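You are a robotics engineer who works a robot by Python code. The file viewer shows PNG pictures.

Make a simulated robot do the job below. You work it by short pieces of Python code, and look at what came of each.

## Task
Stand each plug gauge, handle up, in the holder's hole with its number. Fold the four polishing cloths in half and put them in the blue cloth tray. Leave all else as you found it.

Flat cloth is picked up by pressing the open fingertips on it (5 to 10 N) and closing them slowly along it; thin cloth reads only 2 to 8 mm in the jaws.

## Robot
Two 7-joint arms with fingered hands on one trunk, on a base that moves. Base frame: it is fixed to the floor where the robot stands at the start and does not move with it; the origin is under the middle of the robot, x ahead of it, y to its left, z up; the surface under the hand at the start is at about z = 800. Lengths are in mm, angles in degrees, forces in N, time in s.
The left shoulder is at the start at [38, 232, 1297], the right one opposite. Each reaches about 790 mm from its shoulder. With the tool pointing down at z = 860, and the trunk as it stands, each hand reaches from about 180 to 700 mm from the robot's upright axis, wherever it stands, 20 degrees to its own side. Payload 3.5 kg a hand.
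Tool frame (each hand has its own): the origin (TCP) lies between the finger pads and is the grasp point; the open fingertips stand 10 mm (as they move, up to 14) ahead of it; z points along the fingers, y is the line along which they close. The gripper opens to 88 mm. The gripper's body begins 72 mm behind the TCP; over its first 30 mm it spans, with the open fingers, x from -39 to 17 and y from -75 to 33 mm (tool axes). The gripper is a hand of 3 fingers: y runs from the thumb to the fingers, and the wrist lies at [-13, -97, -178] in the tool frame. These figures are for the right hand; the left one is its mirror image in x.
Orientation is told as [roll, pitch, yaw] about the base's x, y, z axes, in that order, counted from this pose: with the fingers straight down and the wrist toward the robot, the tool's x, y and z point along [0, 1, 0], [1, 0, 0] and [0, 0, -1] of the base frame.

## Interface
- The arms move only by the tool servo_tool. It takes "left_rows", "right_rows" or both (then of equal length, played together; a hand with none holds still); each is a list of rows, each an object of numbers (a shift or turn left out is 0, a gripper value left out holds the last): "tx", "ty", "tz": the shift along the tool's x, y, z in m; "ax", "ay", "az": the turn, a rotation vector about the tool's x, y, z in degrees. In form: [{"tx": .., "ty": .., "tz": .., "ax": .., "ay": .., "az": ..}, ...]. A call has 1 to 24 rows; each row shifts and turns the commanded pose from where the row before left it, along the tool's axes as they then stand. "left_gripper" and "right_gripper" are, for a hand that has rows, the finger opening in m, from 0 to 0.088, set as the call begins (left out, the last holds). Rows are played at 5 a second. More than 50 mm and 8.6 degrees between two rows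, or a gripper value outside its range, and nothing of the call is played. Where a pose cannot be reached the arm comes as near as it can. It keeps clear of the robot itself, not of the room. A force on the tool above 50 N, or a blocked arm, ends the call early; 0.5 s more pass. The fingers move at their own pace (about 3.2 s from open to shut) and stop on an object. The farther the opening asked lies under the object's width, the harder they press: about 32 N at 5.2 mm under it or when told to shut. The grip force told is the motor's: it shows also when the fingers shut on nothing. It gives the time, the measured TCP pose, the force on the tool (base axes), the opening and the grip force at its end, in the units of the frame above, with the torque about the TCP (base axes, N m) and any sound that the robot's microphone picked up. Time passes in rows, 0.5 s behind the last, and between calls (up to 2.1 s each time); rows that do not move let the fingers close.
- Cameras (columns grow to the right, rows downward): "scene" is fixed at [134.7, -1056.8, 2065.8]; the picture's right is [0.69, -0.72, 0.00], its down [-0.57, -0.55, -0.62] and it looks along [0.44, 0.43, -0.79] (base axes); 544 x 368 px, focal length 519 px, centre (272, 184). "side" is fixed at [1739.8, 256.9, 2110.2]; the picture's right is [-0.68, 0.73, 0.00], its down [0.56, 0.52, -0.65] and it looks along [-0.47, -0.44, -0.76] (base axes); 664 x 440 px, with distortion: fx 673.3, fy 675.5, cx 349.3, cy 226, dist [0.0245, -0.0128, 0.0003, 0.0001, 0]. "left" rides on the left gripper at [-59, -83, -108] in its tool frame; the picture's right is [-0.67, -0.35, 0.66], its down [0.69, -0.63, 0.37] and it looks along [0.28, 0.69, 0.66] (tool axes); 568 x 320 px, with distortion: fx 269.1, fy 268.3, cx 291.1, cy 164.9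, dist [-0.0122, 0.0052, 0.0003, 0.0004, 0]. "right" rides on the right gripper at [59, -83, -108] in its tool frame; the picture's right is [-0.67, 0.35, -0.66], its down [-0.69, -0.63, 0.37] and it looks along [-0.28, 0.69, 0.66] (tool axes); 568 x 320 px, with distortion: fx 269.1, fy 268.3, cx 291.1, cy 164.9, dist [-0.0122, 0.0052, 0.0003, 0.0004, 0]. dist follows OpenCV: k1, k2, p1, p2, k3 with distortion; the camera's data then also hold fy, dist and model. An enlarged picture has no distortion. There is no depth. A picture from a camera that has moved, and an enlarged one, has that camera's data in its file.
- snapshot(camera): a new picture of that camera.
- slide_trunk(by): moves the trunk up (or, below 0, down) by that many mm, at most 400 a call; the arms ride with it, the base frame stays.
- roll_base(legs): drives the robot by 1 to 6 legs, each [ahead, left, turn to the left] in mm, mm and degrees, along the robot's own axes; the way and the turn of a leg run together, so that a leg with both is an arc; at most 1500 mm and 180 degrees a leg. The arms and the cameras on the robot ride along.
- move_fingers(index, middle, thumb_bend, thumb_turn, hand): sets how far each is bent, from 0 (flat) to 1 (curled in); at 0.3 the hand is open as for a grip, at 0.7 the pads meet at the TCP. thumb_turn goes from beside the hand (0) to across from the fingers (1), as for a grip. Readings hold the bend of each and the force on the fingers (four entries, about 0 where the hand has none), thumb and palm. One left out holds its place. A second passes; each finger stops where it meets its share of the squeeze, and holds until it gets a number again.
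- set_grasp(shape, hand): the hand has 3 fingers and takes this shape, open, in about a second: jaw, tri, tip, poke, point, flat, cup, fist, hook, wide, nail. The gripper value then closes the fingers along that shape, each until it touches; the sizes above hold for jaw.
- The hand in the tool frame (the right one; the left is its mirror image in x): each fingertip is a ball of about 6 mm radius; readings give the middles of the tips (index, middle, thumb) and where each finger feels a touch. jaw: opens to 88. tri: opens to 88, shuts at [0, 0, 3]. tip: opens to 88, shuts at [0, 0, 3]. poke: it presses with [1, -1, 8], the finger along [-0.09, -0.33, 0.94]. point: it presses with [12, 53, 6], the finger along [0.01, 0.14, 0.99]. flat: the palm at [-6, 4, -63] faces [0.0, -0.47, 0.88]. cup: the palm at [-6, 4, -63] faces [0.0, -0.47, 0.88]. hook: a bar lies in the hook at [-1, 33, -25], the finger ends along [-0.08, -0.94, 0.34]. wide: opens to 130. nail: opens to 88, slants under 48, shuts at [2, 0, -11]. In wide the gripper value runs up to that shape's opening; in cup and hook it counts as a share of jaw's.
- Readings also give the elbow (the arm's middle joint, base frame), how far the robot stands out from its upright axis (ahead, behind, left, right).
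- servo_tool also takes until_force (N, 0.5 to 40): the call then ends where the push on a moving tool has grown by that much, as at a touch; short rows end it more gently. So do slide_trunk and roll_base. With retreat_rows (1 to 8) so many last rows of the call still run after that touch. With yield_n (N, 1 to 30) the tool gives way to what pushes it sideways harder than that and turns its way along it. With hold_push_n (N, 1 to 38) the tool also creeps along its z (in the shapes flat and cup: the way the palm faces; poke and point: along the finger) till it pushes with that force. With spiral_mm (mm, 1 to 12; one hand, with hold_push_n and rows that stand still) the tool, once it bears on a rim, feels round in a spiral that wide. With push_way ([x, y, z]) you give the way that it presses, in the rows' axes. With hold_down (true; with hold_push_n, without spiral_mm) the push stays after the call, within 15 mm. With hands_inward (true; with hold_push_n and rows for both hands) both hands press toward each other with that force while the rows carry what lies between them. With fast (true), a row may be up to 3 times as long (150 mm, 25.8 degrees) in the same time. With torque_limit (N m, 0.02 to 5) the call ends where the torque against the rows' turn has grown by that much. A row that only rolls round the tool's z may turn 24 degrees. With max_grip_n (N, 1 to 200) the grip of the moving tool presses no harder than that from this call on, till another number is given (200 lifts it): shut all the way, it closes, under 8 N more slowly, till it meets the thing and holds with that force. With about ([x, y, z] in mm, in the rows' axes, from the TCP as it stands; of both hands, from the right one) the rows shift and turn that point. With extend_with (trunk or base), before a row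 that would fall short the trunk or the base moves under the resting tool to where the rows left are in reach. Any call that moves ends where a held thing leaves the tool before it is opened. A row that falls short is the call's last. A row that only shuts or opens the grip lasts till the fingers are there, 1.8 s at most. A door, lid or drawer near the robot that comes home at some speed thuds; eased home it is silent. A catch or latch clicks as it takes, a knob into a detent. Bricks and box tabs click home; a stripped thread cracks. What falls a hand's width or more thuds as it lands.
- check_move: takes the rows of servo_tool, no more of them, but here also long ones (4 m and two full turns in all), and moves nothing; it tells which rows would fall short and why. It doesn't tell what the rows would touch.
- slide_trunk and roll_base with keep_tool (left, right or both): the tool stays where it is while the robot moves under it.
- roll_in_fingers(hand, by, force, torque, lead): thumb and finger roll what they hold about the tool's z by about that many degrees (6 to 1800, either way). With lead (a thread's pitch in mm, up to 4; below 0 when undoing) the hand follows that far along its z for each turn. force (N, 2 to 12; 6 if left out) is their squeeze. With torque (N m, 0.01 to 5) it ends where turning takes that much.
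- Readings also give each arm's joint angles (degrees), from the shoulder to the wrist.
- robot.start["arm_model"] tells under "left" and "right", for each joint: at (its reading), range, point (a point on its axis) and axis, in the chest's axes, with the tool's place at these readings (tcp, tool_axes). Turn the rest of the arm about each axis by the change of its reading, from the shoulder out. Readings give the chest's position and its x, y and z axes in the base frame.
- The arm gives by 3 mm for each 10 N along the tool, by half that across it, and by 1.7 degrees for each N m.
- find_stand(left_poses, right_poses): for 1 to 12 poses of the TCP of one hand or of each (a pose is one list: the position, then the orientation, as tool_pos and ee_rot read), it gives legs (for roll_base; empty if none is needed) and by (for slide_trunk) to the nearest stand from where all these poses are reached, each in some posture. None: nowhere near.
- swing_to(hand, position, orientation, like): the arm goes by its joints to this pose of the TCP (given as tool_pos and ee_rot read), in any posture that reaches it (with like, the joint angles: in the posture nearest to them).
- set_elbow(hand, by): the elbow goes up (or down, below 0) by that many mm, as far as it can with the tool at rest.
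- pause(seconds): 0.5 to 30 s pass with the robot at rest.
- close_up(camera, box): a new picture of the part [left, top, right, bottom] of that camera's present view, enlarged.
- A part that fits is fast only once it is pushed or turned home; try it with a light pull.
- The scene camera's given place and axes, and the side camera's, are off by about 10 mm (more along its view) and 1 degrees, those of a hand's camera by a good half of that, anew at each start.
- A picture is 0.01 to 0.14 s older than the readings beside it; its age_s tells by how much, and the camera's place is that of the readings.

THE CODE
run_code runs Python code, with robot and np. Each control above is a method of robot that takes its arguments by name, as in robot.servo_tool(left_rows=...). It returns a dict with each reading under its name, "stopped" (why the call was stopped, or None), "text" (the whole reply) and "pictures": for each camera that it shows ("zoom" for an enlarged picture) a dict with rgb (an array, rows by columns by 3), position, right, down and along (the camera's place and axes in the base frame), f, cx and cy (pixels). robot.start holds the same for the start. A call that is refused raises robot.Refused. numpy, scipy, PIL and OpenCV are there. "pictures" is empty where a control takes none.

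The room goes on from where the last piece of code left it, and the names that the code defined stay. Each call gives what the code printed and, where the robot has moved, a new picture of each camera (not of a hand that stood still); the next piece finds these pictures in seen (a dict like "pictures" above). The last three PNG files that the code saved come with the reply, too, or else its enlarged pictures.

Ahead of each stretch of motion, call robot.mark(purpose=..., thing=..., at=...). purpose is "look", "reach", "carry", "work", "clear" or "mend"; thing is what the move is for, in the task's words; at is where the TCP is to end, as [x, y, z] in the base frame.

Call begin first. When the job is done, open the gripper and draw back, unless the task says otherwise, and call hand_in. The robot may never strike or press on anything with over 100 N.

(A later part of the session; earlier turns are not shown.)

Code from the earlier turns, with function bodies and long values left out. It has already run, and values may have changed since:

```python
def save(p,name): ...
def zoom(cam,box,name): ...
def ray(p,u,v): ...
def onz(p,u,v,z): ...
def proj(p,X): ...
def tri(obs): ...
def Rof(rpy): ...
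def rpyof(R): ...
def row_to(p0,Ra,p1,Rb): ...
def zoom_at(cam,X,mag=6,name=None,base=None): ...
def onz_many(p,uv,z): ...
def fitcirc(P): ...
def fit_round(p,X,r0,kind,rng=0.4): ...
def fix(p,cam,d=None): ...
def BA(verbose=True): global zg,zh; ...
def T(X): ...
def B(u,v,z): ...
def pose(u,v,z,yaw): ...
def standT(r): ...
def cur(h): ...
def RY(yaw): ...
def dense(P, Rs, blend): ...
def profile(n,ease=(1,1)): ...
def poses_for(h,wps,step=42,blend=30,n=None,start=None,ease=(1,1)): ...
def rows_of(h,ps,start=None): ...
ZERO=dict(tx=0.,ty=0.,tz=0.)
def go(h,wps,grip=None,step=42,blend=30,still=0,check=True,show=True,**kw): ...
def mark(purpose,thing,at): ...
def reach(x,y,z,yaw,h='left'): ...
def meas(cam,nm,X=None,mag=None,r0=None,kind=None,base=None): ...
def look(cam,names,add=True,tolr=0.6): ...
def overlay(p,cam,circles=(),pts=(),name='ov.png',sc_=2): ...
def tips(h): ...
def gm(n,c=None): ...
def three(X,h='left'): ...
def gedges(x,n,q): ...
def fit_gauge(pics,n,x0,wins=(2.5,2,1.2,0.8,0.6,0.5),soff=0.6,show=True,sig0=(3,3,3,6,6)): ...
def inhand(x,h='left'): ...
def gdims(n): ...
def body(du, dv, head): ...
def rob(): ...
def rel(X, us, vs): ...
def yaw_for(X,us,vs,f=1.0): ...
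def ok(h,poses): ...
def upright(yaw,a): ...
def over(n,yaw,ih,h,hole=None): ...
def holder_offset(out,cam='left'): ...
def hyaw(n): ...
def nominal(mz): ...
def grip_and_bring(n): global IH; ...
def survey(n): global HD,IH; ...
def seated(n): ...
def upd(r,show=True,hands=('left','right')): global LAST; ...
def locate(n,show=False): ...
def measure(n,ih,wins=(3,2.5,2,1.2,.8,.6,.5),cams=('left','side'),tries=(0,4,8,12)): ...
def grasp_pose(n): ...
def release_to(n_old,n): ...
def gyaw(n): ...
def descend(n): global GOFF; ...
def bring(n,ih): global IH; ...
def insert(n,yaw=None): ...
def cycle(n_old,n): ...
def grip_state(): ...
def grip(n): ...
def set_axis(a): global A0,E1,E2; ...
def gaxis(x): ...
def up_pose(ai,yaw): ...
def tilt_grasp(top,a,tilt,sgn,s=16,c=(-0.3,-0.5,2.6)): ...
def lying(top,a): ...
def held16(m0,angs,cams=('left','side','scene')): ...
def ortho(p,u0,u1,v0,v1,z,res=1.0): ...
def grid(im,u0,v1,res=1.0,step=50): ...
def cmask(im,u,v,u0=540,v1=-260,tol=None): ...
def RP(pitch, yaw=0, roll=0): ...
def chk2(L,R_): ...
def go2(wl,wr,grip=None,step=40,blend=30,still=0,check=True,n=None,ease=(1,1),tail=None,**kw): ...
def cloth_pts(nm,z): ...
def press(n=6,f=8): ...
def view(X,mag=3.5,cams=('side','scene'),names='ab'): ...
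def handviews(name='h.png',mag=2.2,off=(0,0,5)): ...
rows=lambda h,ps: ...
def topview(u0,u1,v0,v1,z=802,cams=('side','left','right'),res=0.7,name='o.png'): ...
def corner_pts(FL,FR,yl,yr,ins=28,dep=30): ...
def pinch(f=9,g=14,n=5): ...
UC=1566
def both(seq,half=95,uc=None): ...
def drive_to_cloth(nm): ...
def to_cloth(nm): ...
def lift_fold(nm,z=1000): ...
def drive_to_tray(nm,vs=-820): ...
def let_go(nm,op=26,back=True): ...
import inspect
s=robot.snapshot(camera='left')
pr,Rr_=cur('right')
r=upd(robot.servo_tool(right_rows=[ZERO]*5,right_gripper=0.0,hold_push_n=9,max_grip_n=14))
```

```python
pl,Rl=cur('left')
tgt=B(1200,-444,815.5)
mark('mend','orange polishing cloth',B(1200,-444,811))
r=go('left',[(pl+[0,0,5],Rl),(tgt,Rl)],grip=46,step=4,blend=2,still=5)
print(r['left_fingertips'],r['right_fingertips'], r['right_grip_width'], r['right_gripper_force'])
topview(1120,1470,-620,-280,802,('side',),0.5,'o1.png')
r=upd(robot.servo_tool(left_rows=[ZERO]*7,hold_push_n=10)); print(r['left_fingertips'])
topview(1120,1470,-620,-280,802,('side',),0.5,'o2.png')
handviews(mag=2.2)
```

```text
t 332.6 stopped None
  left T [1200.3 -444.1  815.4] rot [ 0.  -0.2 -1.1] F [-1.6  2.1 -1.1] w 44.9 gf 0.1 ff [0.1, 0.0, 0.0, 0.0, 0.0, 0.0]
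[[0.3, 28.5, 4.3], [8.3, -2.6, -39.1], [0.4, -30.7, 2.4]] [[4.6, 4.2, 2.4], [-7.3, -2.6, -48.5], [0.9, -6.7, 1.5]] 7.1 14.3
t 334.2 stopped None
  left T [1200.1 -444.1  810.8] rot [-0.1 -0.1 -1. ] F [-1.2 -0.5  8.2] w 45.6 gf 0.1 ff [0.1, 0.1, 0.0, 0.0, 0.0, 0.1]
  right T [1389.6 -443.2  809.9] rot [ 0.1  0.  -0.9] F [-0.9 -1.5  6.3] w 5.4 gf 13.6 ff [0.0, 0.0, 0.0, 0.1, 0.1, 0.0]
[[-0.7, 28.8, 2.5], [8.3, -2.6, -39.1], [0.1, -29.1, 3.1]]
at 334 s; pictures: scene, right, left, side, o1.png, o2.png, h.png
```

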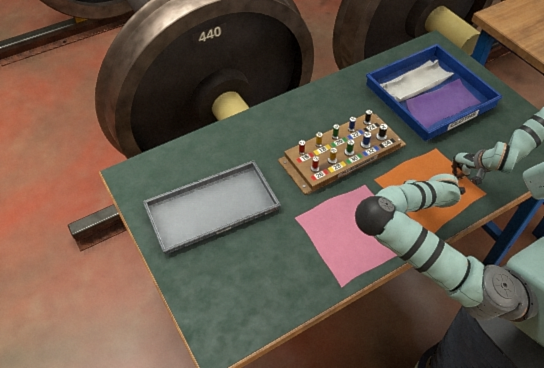

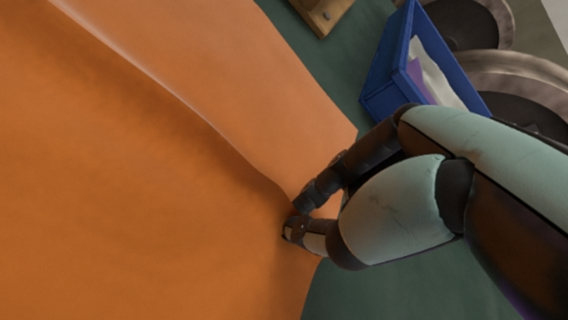

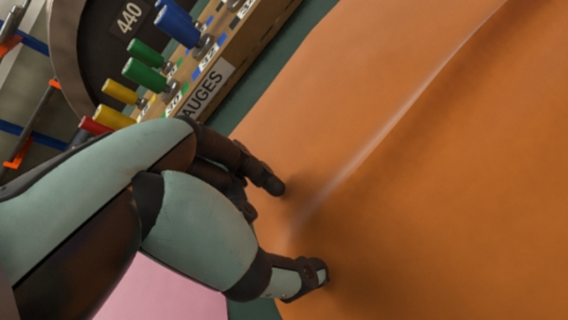

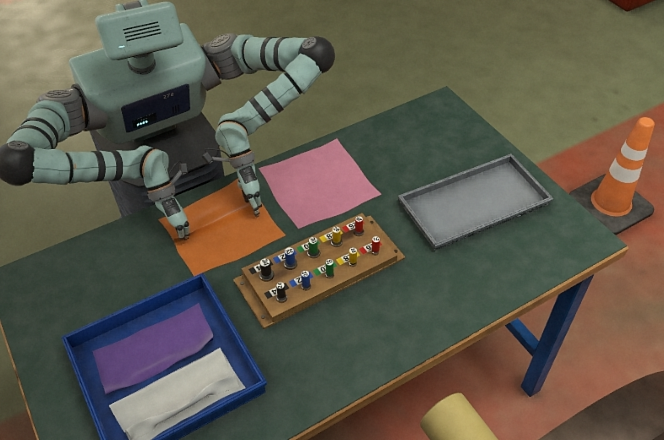

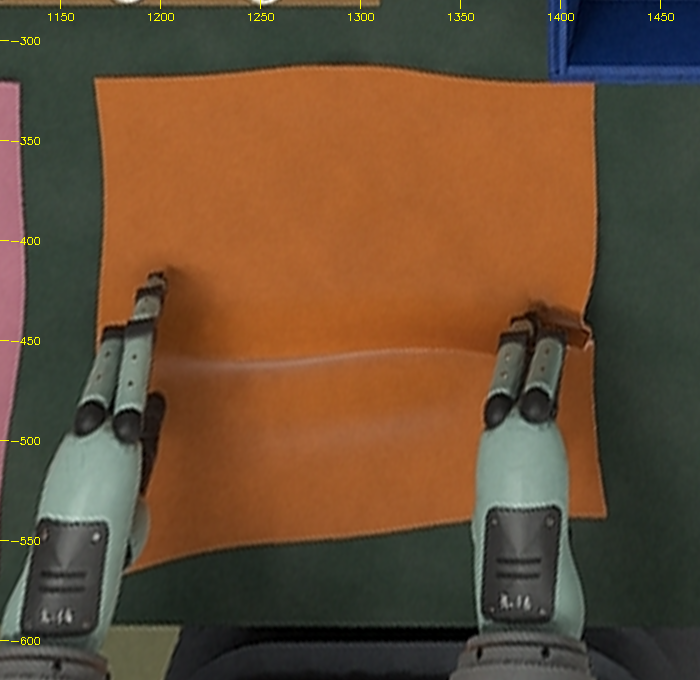

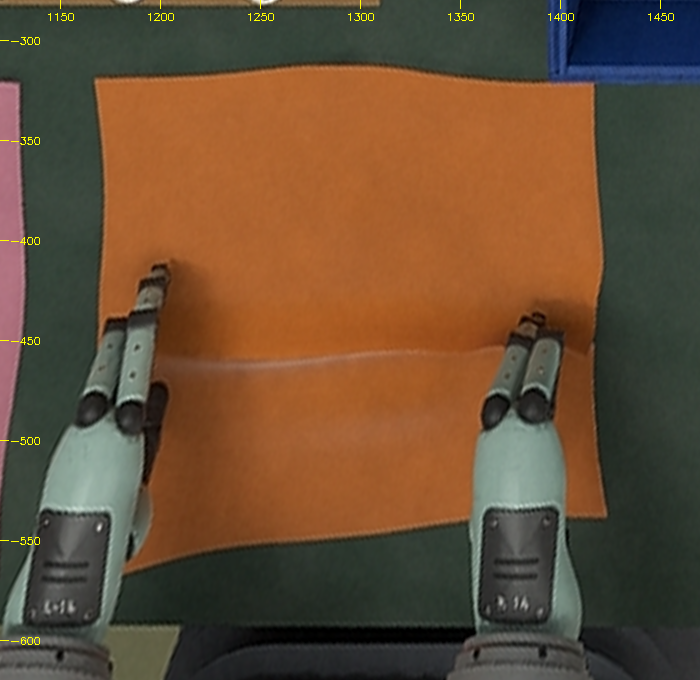

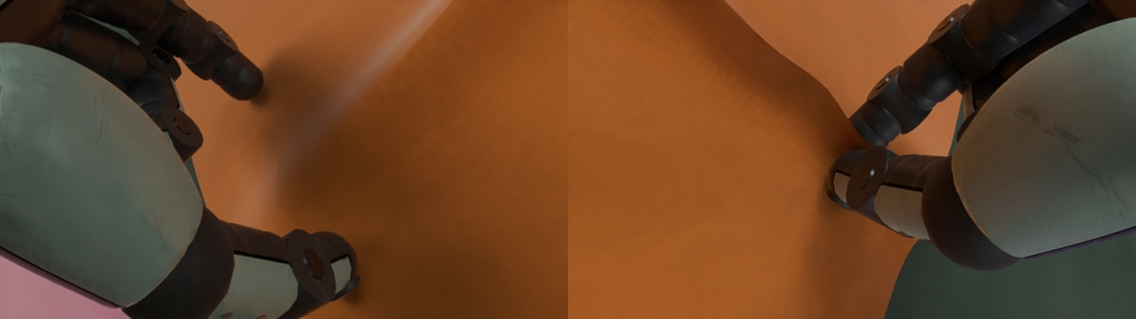

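```python
mark('work','orange polishing cloth',cur('left')[0])
r=upd(robot.servo_tool(left_rows=[ZERO]*4,left_gripper=0.0,hold_push_n=9,max_grip_n=14)); print(r['left_fingertips'],r['right_fingertips'],r['left_bend'])
topview(1120,1470,-620,-280,802,('side',),0.5,'o2.png')
handviews(mag=3)
```

```text
t 336.9 stopped None
  left T [1200.3 -445.   809.1] rot [-0.1 -0.2 -1.1] F [-1.2 -3.5  9.3] w 14.6 gf 13.8 ff [0.1, 0.0, 0.0, 0.0, 0.0, 0.0]
  right T [1389.9 -443.5  809.9] rot [ 0.1 -0.1 -0.9] F [-1.2 -0.4  5.7] w 5.1 gf 14.3 ff [0.0, 0.0, 0.1, 0.0, 0.0, 0.0]
[[-2.1, 2.9, -0.2], [8.0, -2.8, -43.8], [-1.3, -8.6, 0.1]] [[0.7, 4.1, 2.4], [-7.3, -2.6, -48.5], [-2.0, -6.0, 1.0]] [0.72, 0.96, 0.63, 1.0]
at 337 s; pictures: scene, left, side, o2.png, h.png
```

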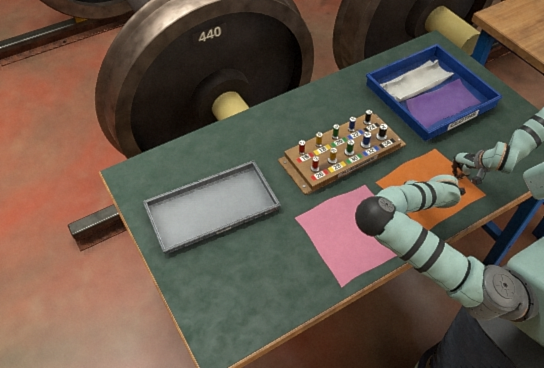

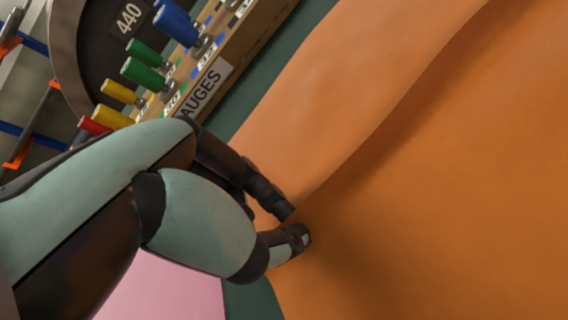

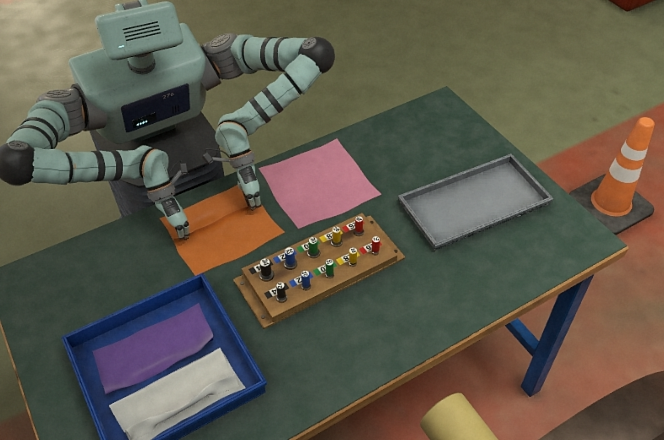

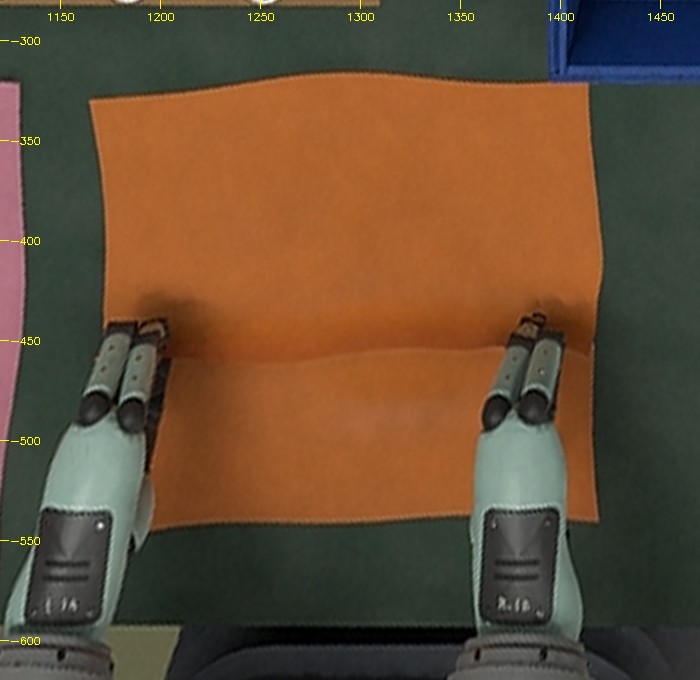

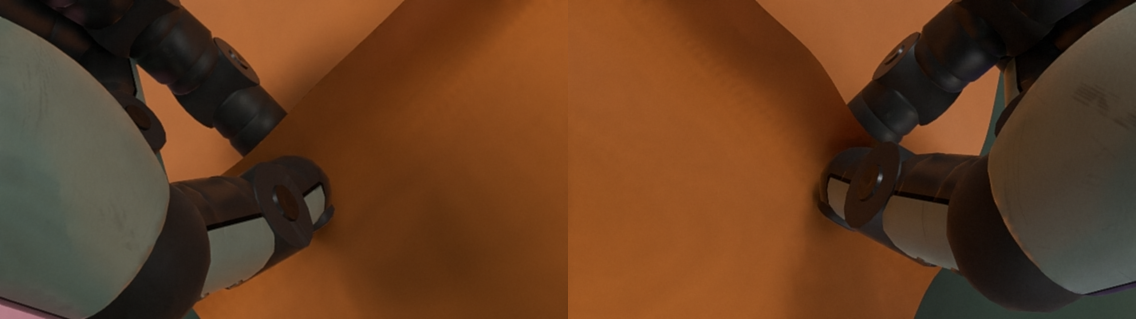

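```python
r=lift_fold('orange')
pl,Rl=cur('left'); pr,Rr_=cur('right')
view((pl+pr)/2-[0,0,60],mag=3.5)
```

```text
t 340.0 stopped None
  left T [1198.4 -424.4  996.3] rot [-0.1  0.1 -0.1] F [-0.1  0.4 -1.3] w 3.7 gf 9.6 ff [0.0, 0.0, 0.0, 0.1, 0.0, 0.1]
  right T [1390.6 -424.1  998.1] rot [0.2 0.3 0.1] F [-0.3 -0.3 -1.1] w 3.4 gf 9.3 ff [0.0, 0.1, 0.0, 0.0, 0.0, 0.0]
  joints [144.9, 67.6, -93.0, 117.2, 116.6, -92.3, 108.4] [145.0, 66.9, -92.7, 116.6, 117.2, -92.9, 109.1] elbows [ 914.4 -622.6 1184. ] [1675.5 -618.5 1185. ]
[[-1.6, 2.5, 1.2], [7.5, -1.8, -48.6], [-1.7, -9.1, 2.3]] [[2.2, 4.6, 2.9], [-7.3, -2.6, -48.5], [-3.1, -5.7, 0.3]]
at 341 s; pictures: scene, right, left, side, a.png, b.png
```

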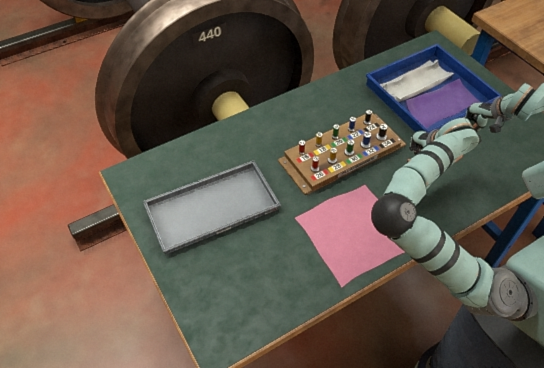

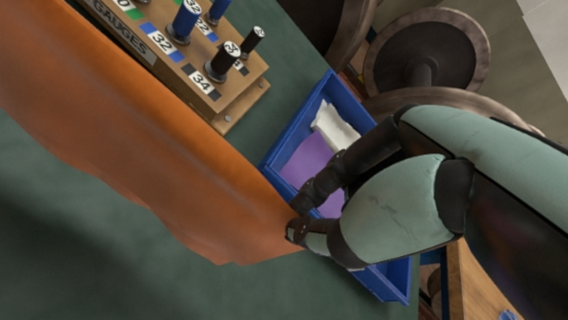

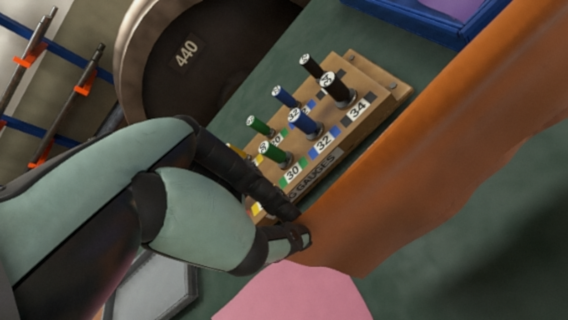

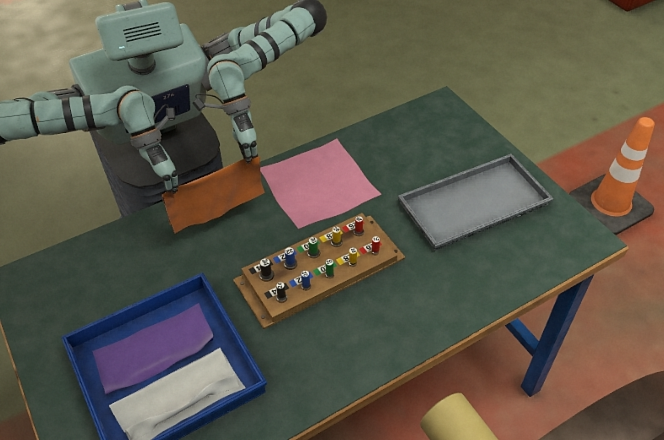

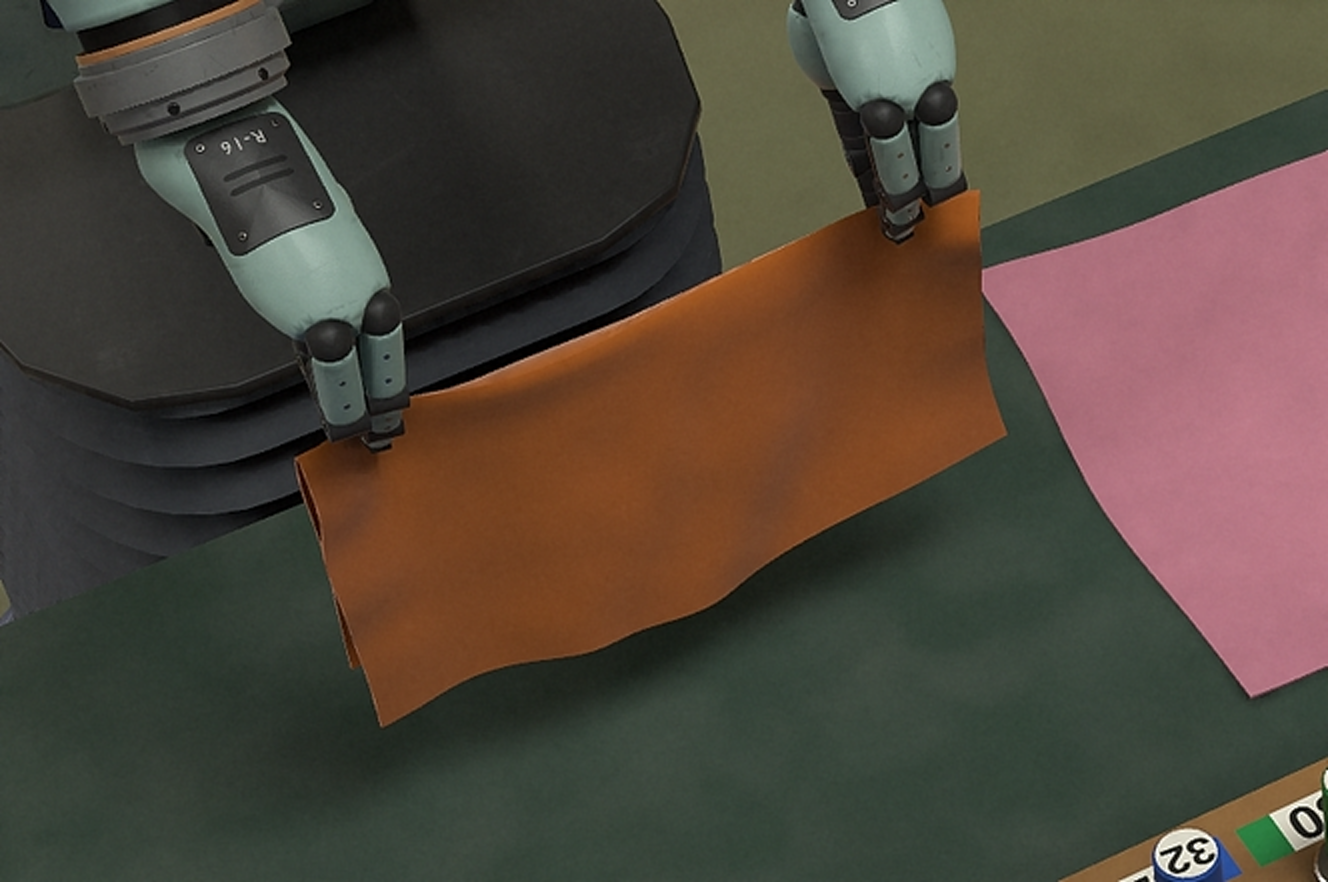

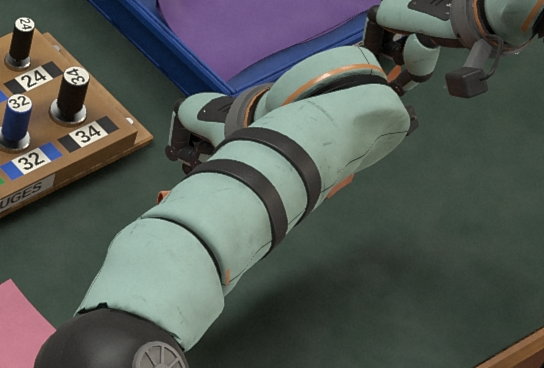

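```python
r=drive_to_tray('orange')
print(T(cur('left')[0]),T(cur('right')[0]))
pl,Rl=cur('left'); pr,Rr_=cur('right')
view((pl+pr)/2-[0,0,70],mag=3.5,cams=('side',),names='a')
wl,wr=both([(-247,985,-3),(-240,937,-6),(-201,889,-14),(-154,850,-22),(-135,838,-25)],half=96)
n=max(len(poses_for('left',wl,13,25)),len(poses_for('right',wr,13,25))); print(n)
print(robot.check_move(left_rows=rows_of('left',poses_for('left',wl,13,25,n=n)),right_rows=rows_of('right',poses_for('right',wr,13,25,n=n)))['text'][:300])
```

```text
stand (np.float64(1568.8374174639878), np.float64(-826.3928651464299), 75.0) None 3.7 3.4
[1468.7 -293.9  996.4] [1660.3 -294.   998.4]
20
every row is in reach
left fingertips at the last pose, as now bent (base frame): [[1387.0, -511.0, 835.0], [1383.0, -492.0, 884.0], [1383.0, -521.0, 840.0]]
right fingertips at the last pose, as now bent (base frame): [[1569.0, -560.0, 833.0], [1582.0, -546.0, 883.0], [1572.0, -569.0, 839.0]]
at 345 s; pictures: scene, right, left, side, a.png
```

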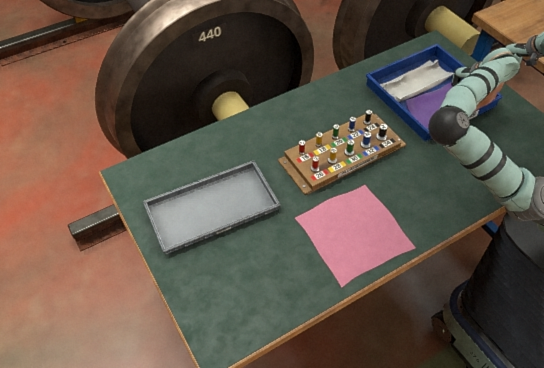

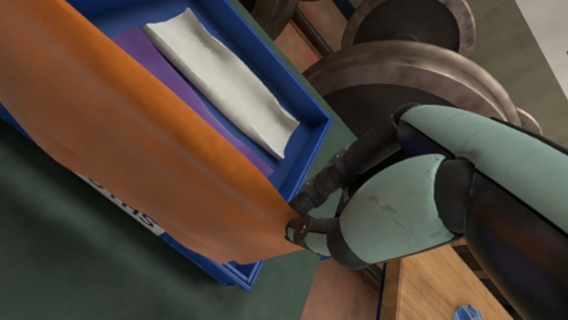

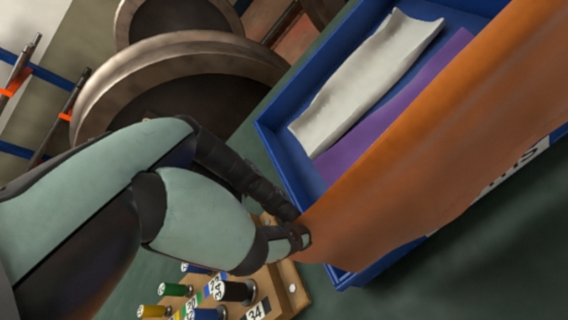

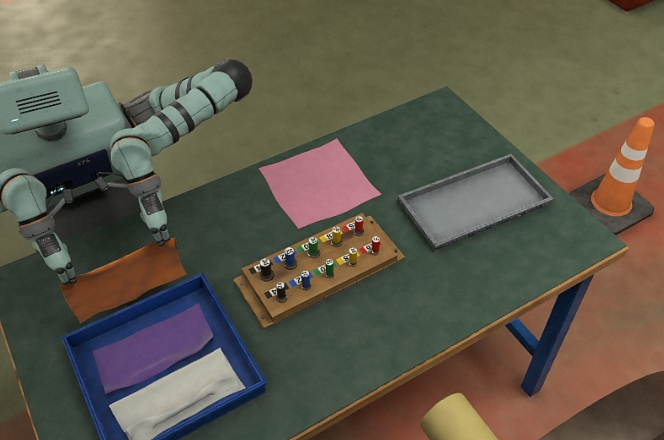

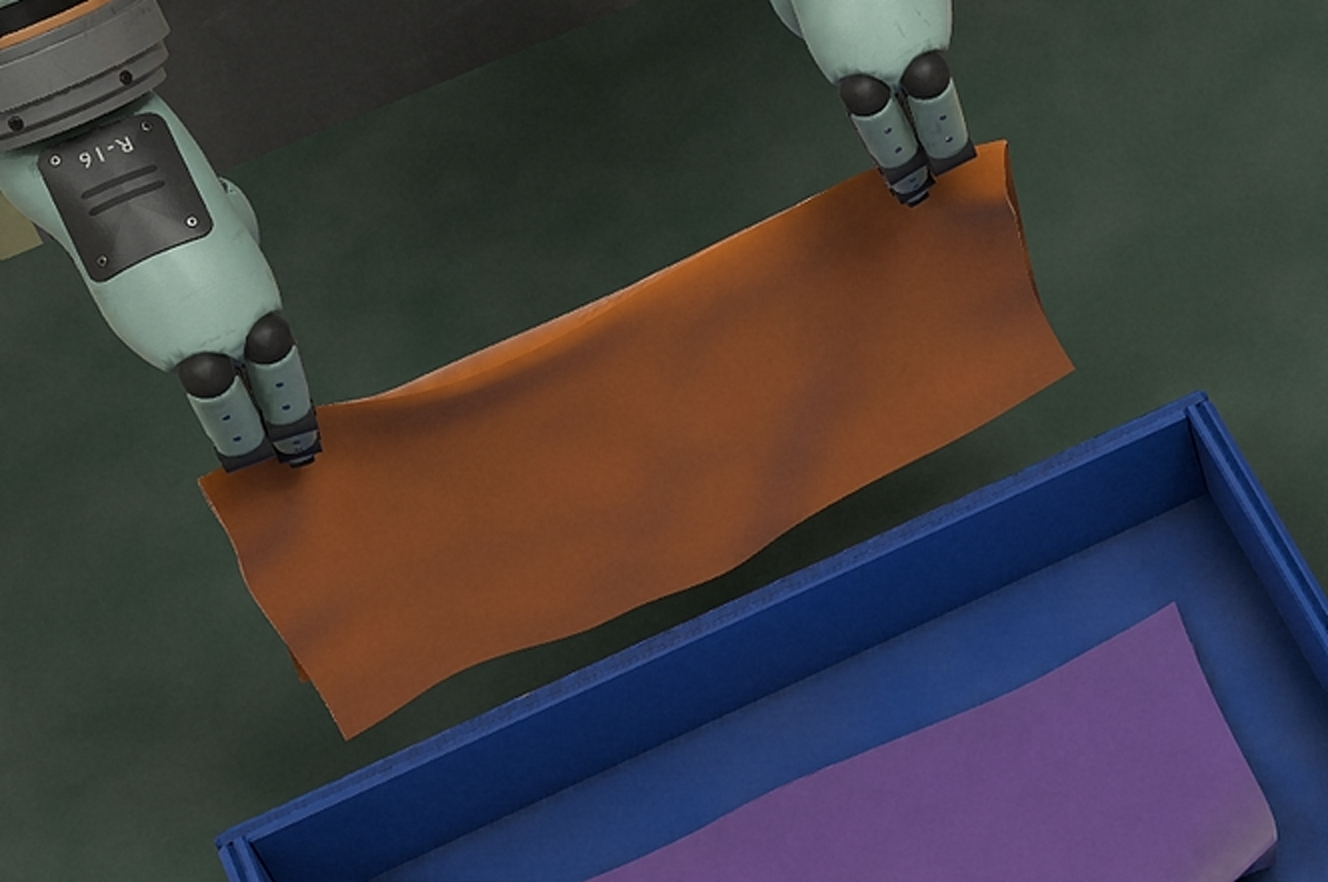

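```python
mark('carry','orange polishing cloth',wl[-1][0])
r=go2(wl,wr,step=13,blend=25)
print(r['left_fingertips'],r['right_fingertips'])
view(B(UC,-170,820),mag=3.0)
```

```text
t 349.2 stopped None
  left T [1470.5 -133.7  837.7] rot [ 0.1 24.8 -0.1] F [-1.1  0.9  0.1] w 3.7 gf 9.0 ff [0.0, 0.0, 0.0, 0.0, 0.1, 0.0]
  right T [1661.9 -134.5  837.8] rot [ 0.2 24.9  0.2] F [-0.7 -2.1  0.1] w 3.1 gf 8.7 ff [0.0, 0.0, 0.0, 0.0, 0.1, 0.0]
  joints [117.5, 38.8, -90.5, 55.8, 125.9, -91.2, 68.5] [117.4, 39.4, -90.2, 56.6, 125.9, -91.2, 69.2] elbows [1293.7 -388.9 1057. ] [1842.1 -387.2 1057. ]
[[-1.6, 2.5, 1.2], [7.5, -1.8, -48.6], [-1.7, -9.1, 2.3]] [[2.2, 4.6, 2.9], [-7.3, -2.6, -48.5], [-4.1, -5.5, 1.6]]
at 349 s; pictures: scene, right, left, side, a.png, b.png
```

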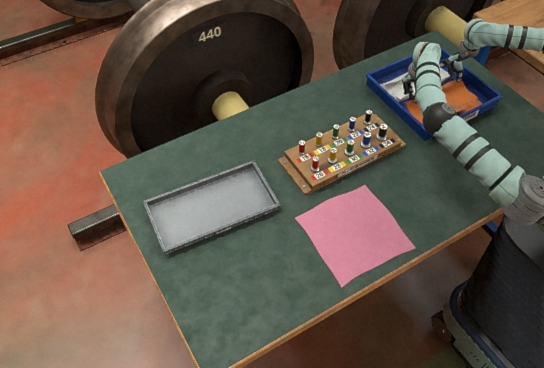

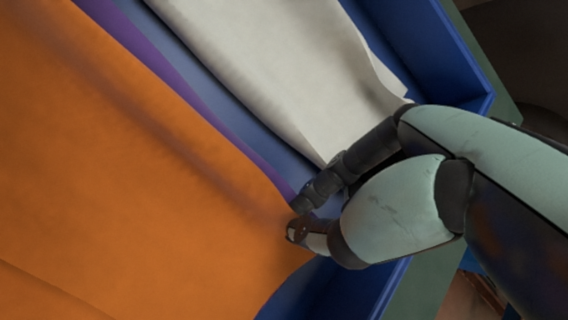

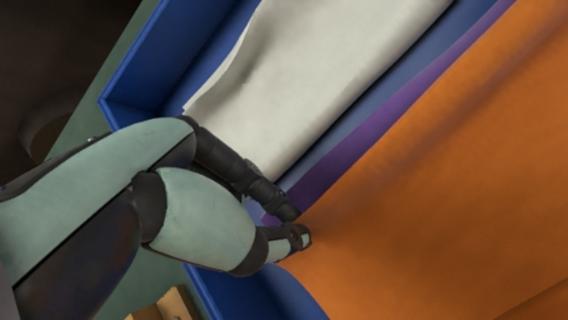

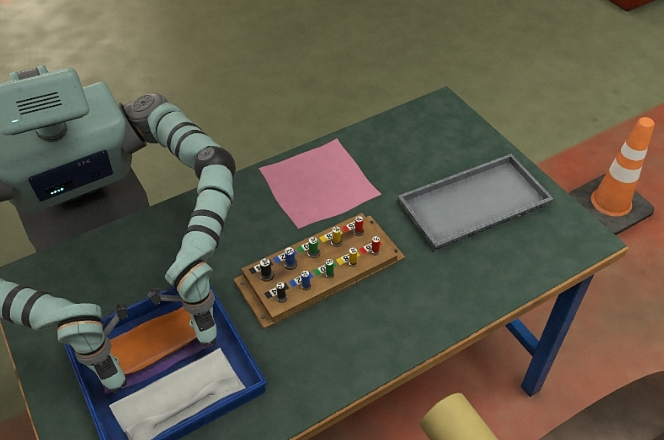

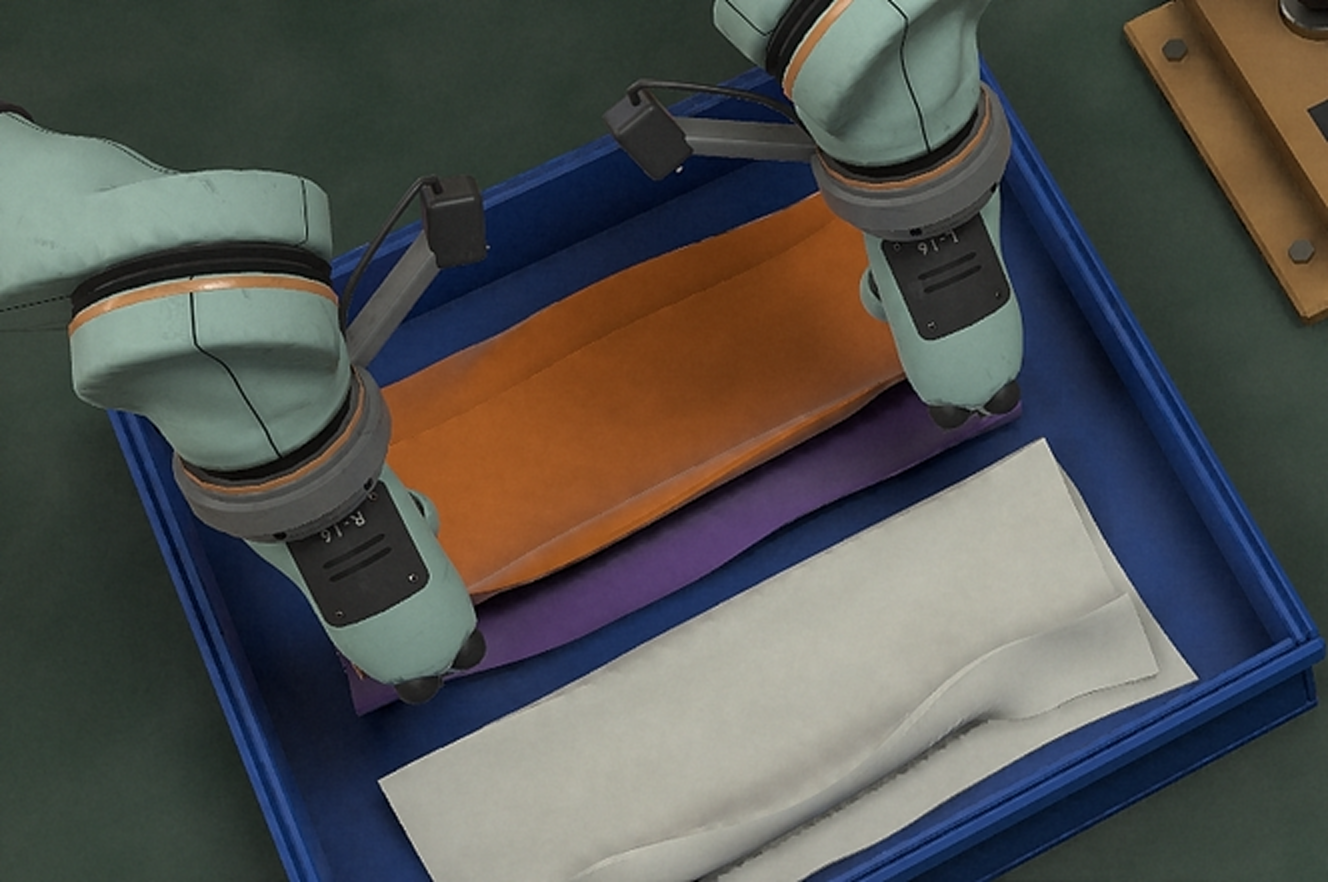

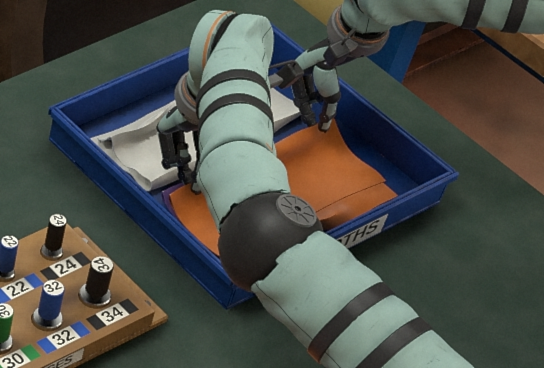

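```python
topview(1400,1740,-300,-80,812,('side','scene'),0.5,'o2.png')
topview(1400,1740,-300,-80,812,('left','right'),0.5,'o1.png')
```

```text
at 349 s; pictures: o2.png, o1.png
```

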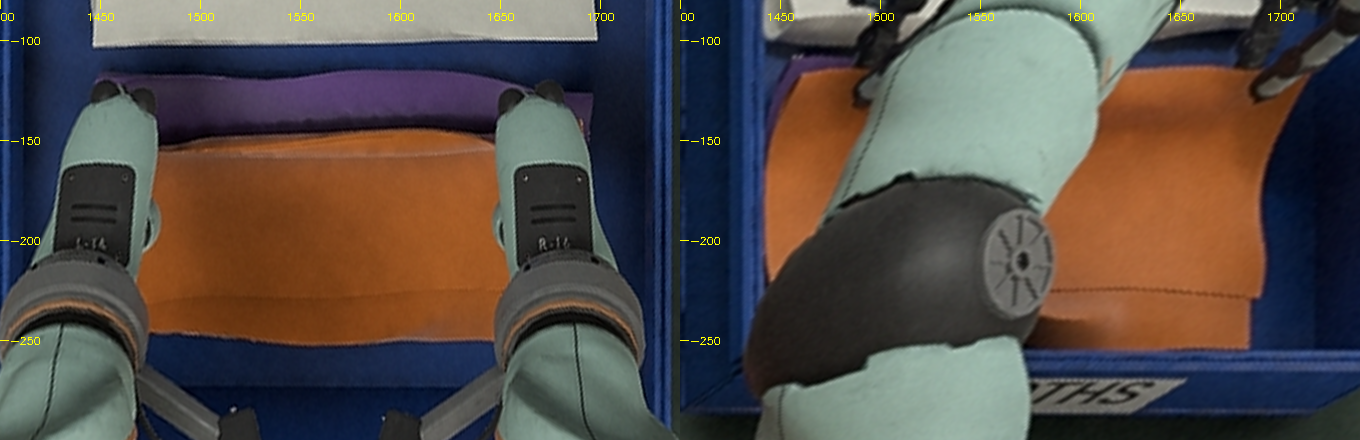

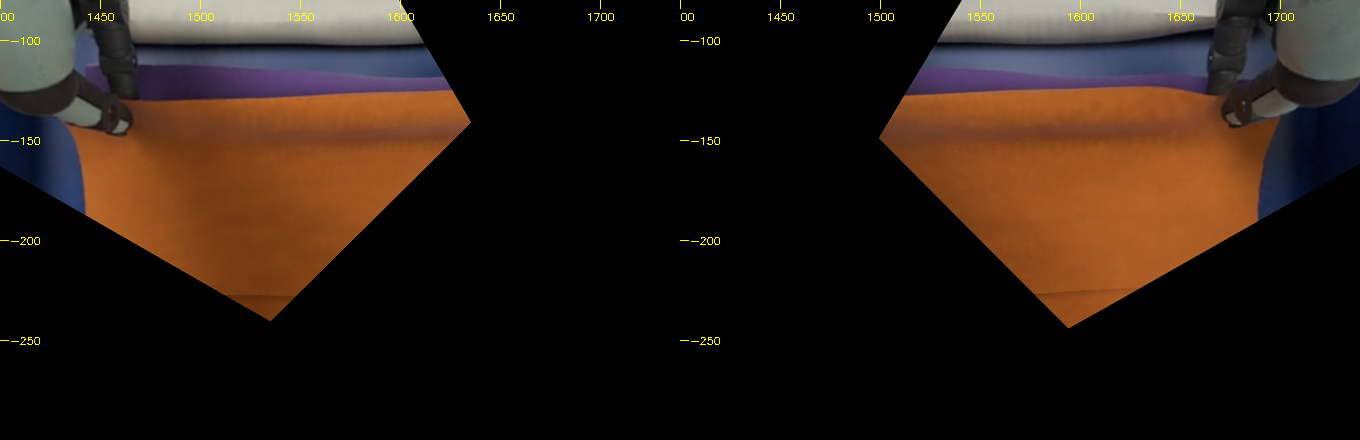

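```python
mark('work','orange polishing cloth',B(UC-96,-153,835))
r=go2([(B(UC-96,-153,835),RP(-28))],[(B(UC+96,-159,835),RP(-28))],step=6)
print(r['left_fingertips'],r['right_fingertips'])
topview(1400,1740,-300,-80,812,('side','scene'),0.5,'o2.png')
view(B(UC,-170,820),mag=3.0)
```

```text
t 350.8 stopped None
  left T [1469.7 -153.1  835.4] rot [ 0.1 28.1  0.3] F [ 0.7  1.1 -0.3] w 3.7 gf 9.4 ff [0.0, 0.1, 0.0, 0.0, 0.1, 0.1]
  right T [1661.8 -158.4  834.5] rot [ 0. 28. -0.] F [-1.1 -0.8 -0.8] w 3.1 gf 8.8 ff [0.0, 0.0, 0.1, 0.0, 0.0, 0.0]
  joints [117.6, 40.5, -90.7, 59.6, 128.8, -93.7, 71.5] [117.6, 41.8, -90.7, 62.6, 128.2, -93.1, 73.1] elbows [1285.  -391.2 1059. ] [1854.3 -390.1 1061. ]
[[-1.6, 2.5, 1.2], [7.5, -1.8, -48.6], [-1.7, -9.1, 2.3]] [[2.2, 4.6, 2.9], [-7.3, -2.6, -48.5], [-4.1, -5.5, 1.6]]
at 351 s; pictures: scene, right, left, side, o2.png, a.png, b.png
```

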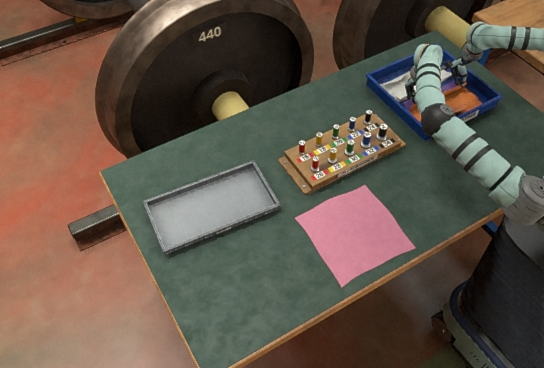

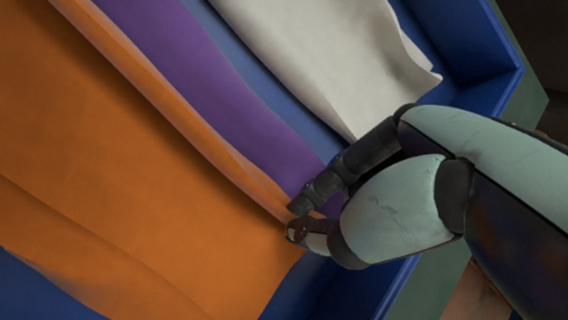

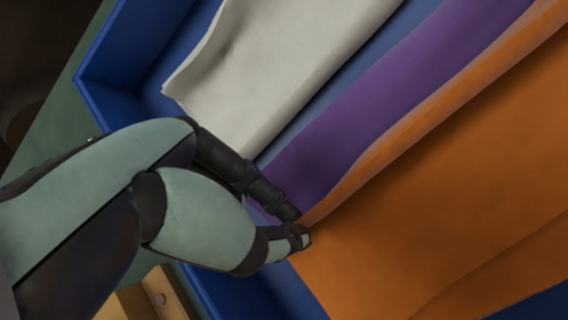

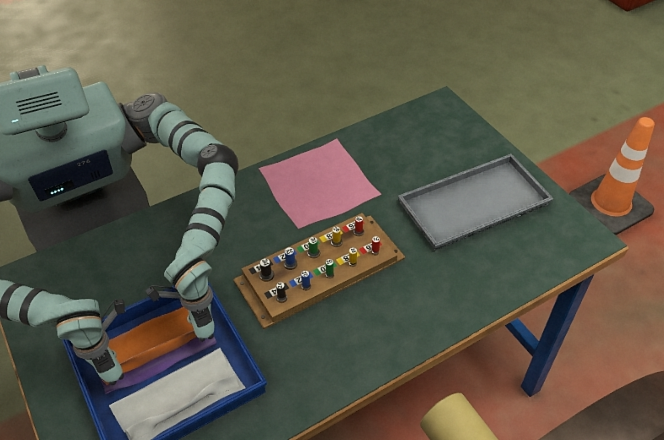

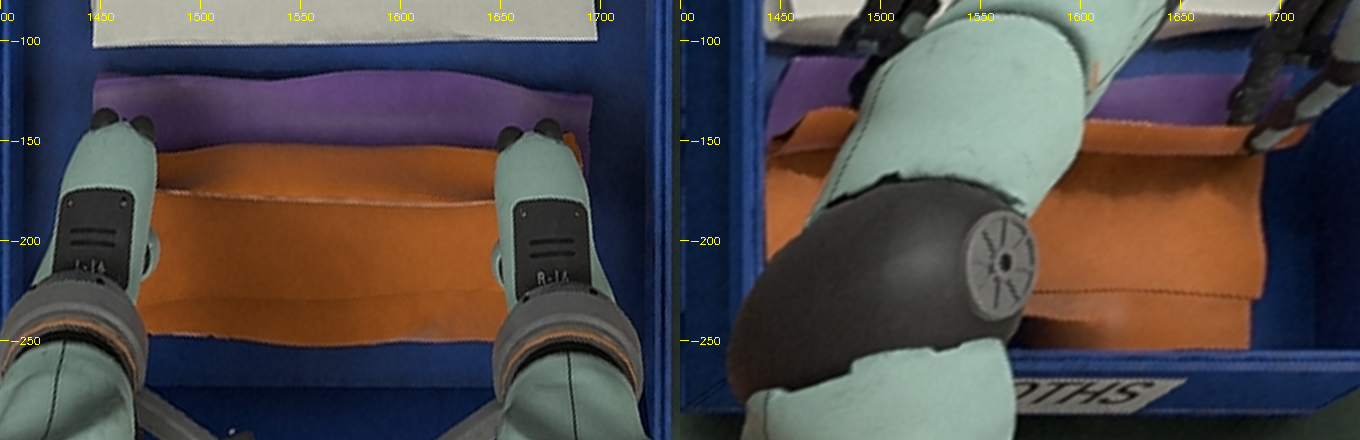

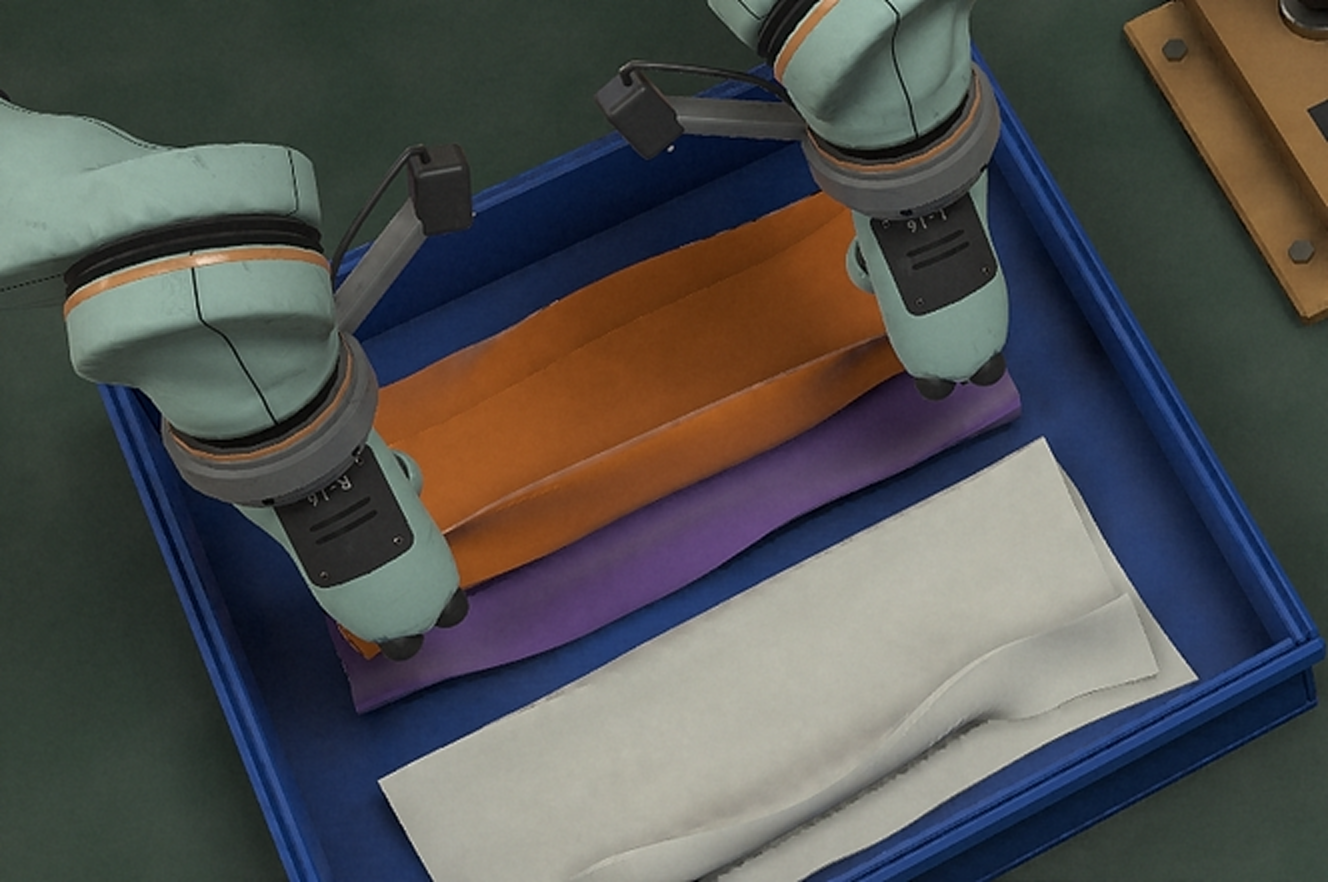

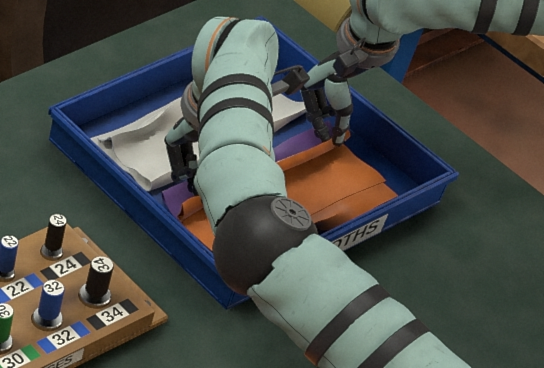

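```python
mark('work','orange polishing cloth',B(UC-96,-135,834))
r=go2(*both([(-135,834,-27)],half=96),step=8)
mark('clear','orange polishing cloth',B(UC-92,-195,862))
r=upd(robot.servo_tool(left_rows=[ZERO],right_rows=[ZERO],left_gripper=0.026,right_gripper=0.026),show=False)
r=go2(*both([(-124,858,-27),(-135,880,-22),(-200,862,-12)],half=93),step=16,blend=15)
print(r['left_fingertips'],r['right_fingertips'])
topview(1400,1740,-300,-80,815,('side','scene'),0.5,'o2.png')
view(B(UC,-170,820),mag=3.0)
```

```text
t 352.0 stopped None
  left T [1470.1 -134.8  834.1] rot [ 0.1 26.9 -0. ] F [-0.8 -1.8 -1. ] w 3.7 gf 9.1 ff [0.1, 0.1, 0.0, 0.0, 0.0, 0.0]
  right T [1662.7 -135.8  834.6] rot [-0.1 27.1 -0.1] F [-0.9 -2.6 -0.4] w 3.1 gf 9.0 ff [0.0, 0.0, 0.0, 0.1, 0.0, 0.0]
  joints [116.8, 37.2, -89.7, 52.5, 127.9, -93.7, 67.5] [116.8, 37.8, -89.6, 53.3, 127.9, -94.0, 68.5] elbows [1300.4 -387.1 1052. ] [1834.6 -386.1 1052. ]
t 355.8 stopped None
  left T [1472.9 -200.7  862.3] rot [-0.5 12.2 -0.1] F [-0.3  1.2 -0.3] w 27.9 gf 0.1 ff [0.1, 0.0, 0.0, 0.0, 0.1, 0.1]
  right T [1658.8 -201.   862.6] rot [-0.1 12.2 -0. ] F [-0.8 -0.9  0.6] w 25.8 gf 0.1 ff [0.0, 0.0, 0.1, 0.1, 0.0, 0.1]
  joints [124.7, 55.0, -94.8, 94.4, 109.5, -80.7, 91.4] [125.2, 54.8, -95.4, 94.5, 109.6, -81.1, 92.2] elbows [1223.  -422.4 1104. ] [1908.8 -420.  1106. ]
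[[0.0, 18.3, 2.5], [7.4, -3.4, -40.3], [-0.5, -20.3, 2.0]] [[0.0, 18.6, 4.1], [-7.3, -4.3, -39.9], [-0.2, -20.4, 2.7]]
at 356 s; pictures: scene, right, left, side, o2.png, a.png, b.png
```

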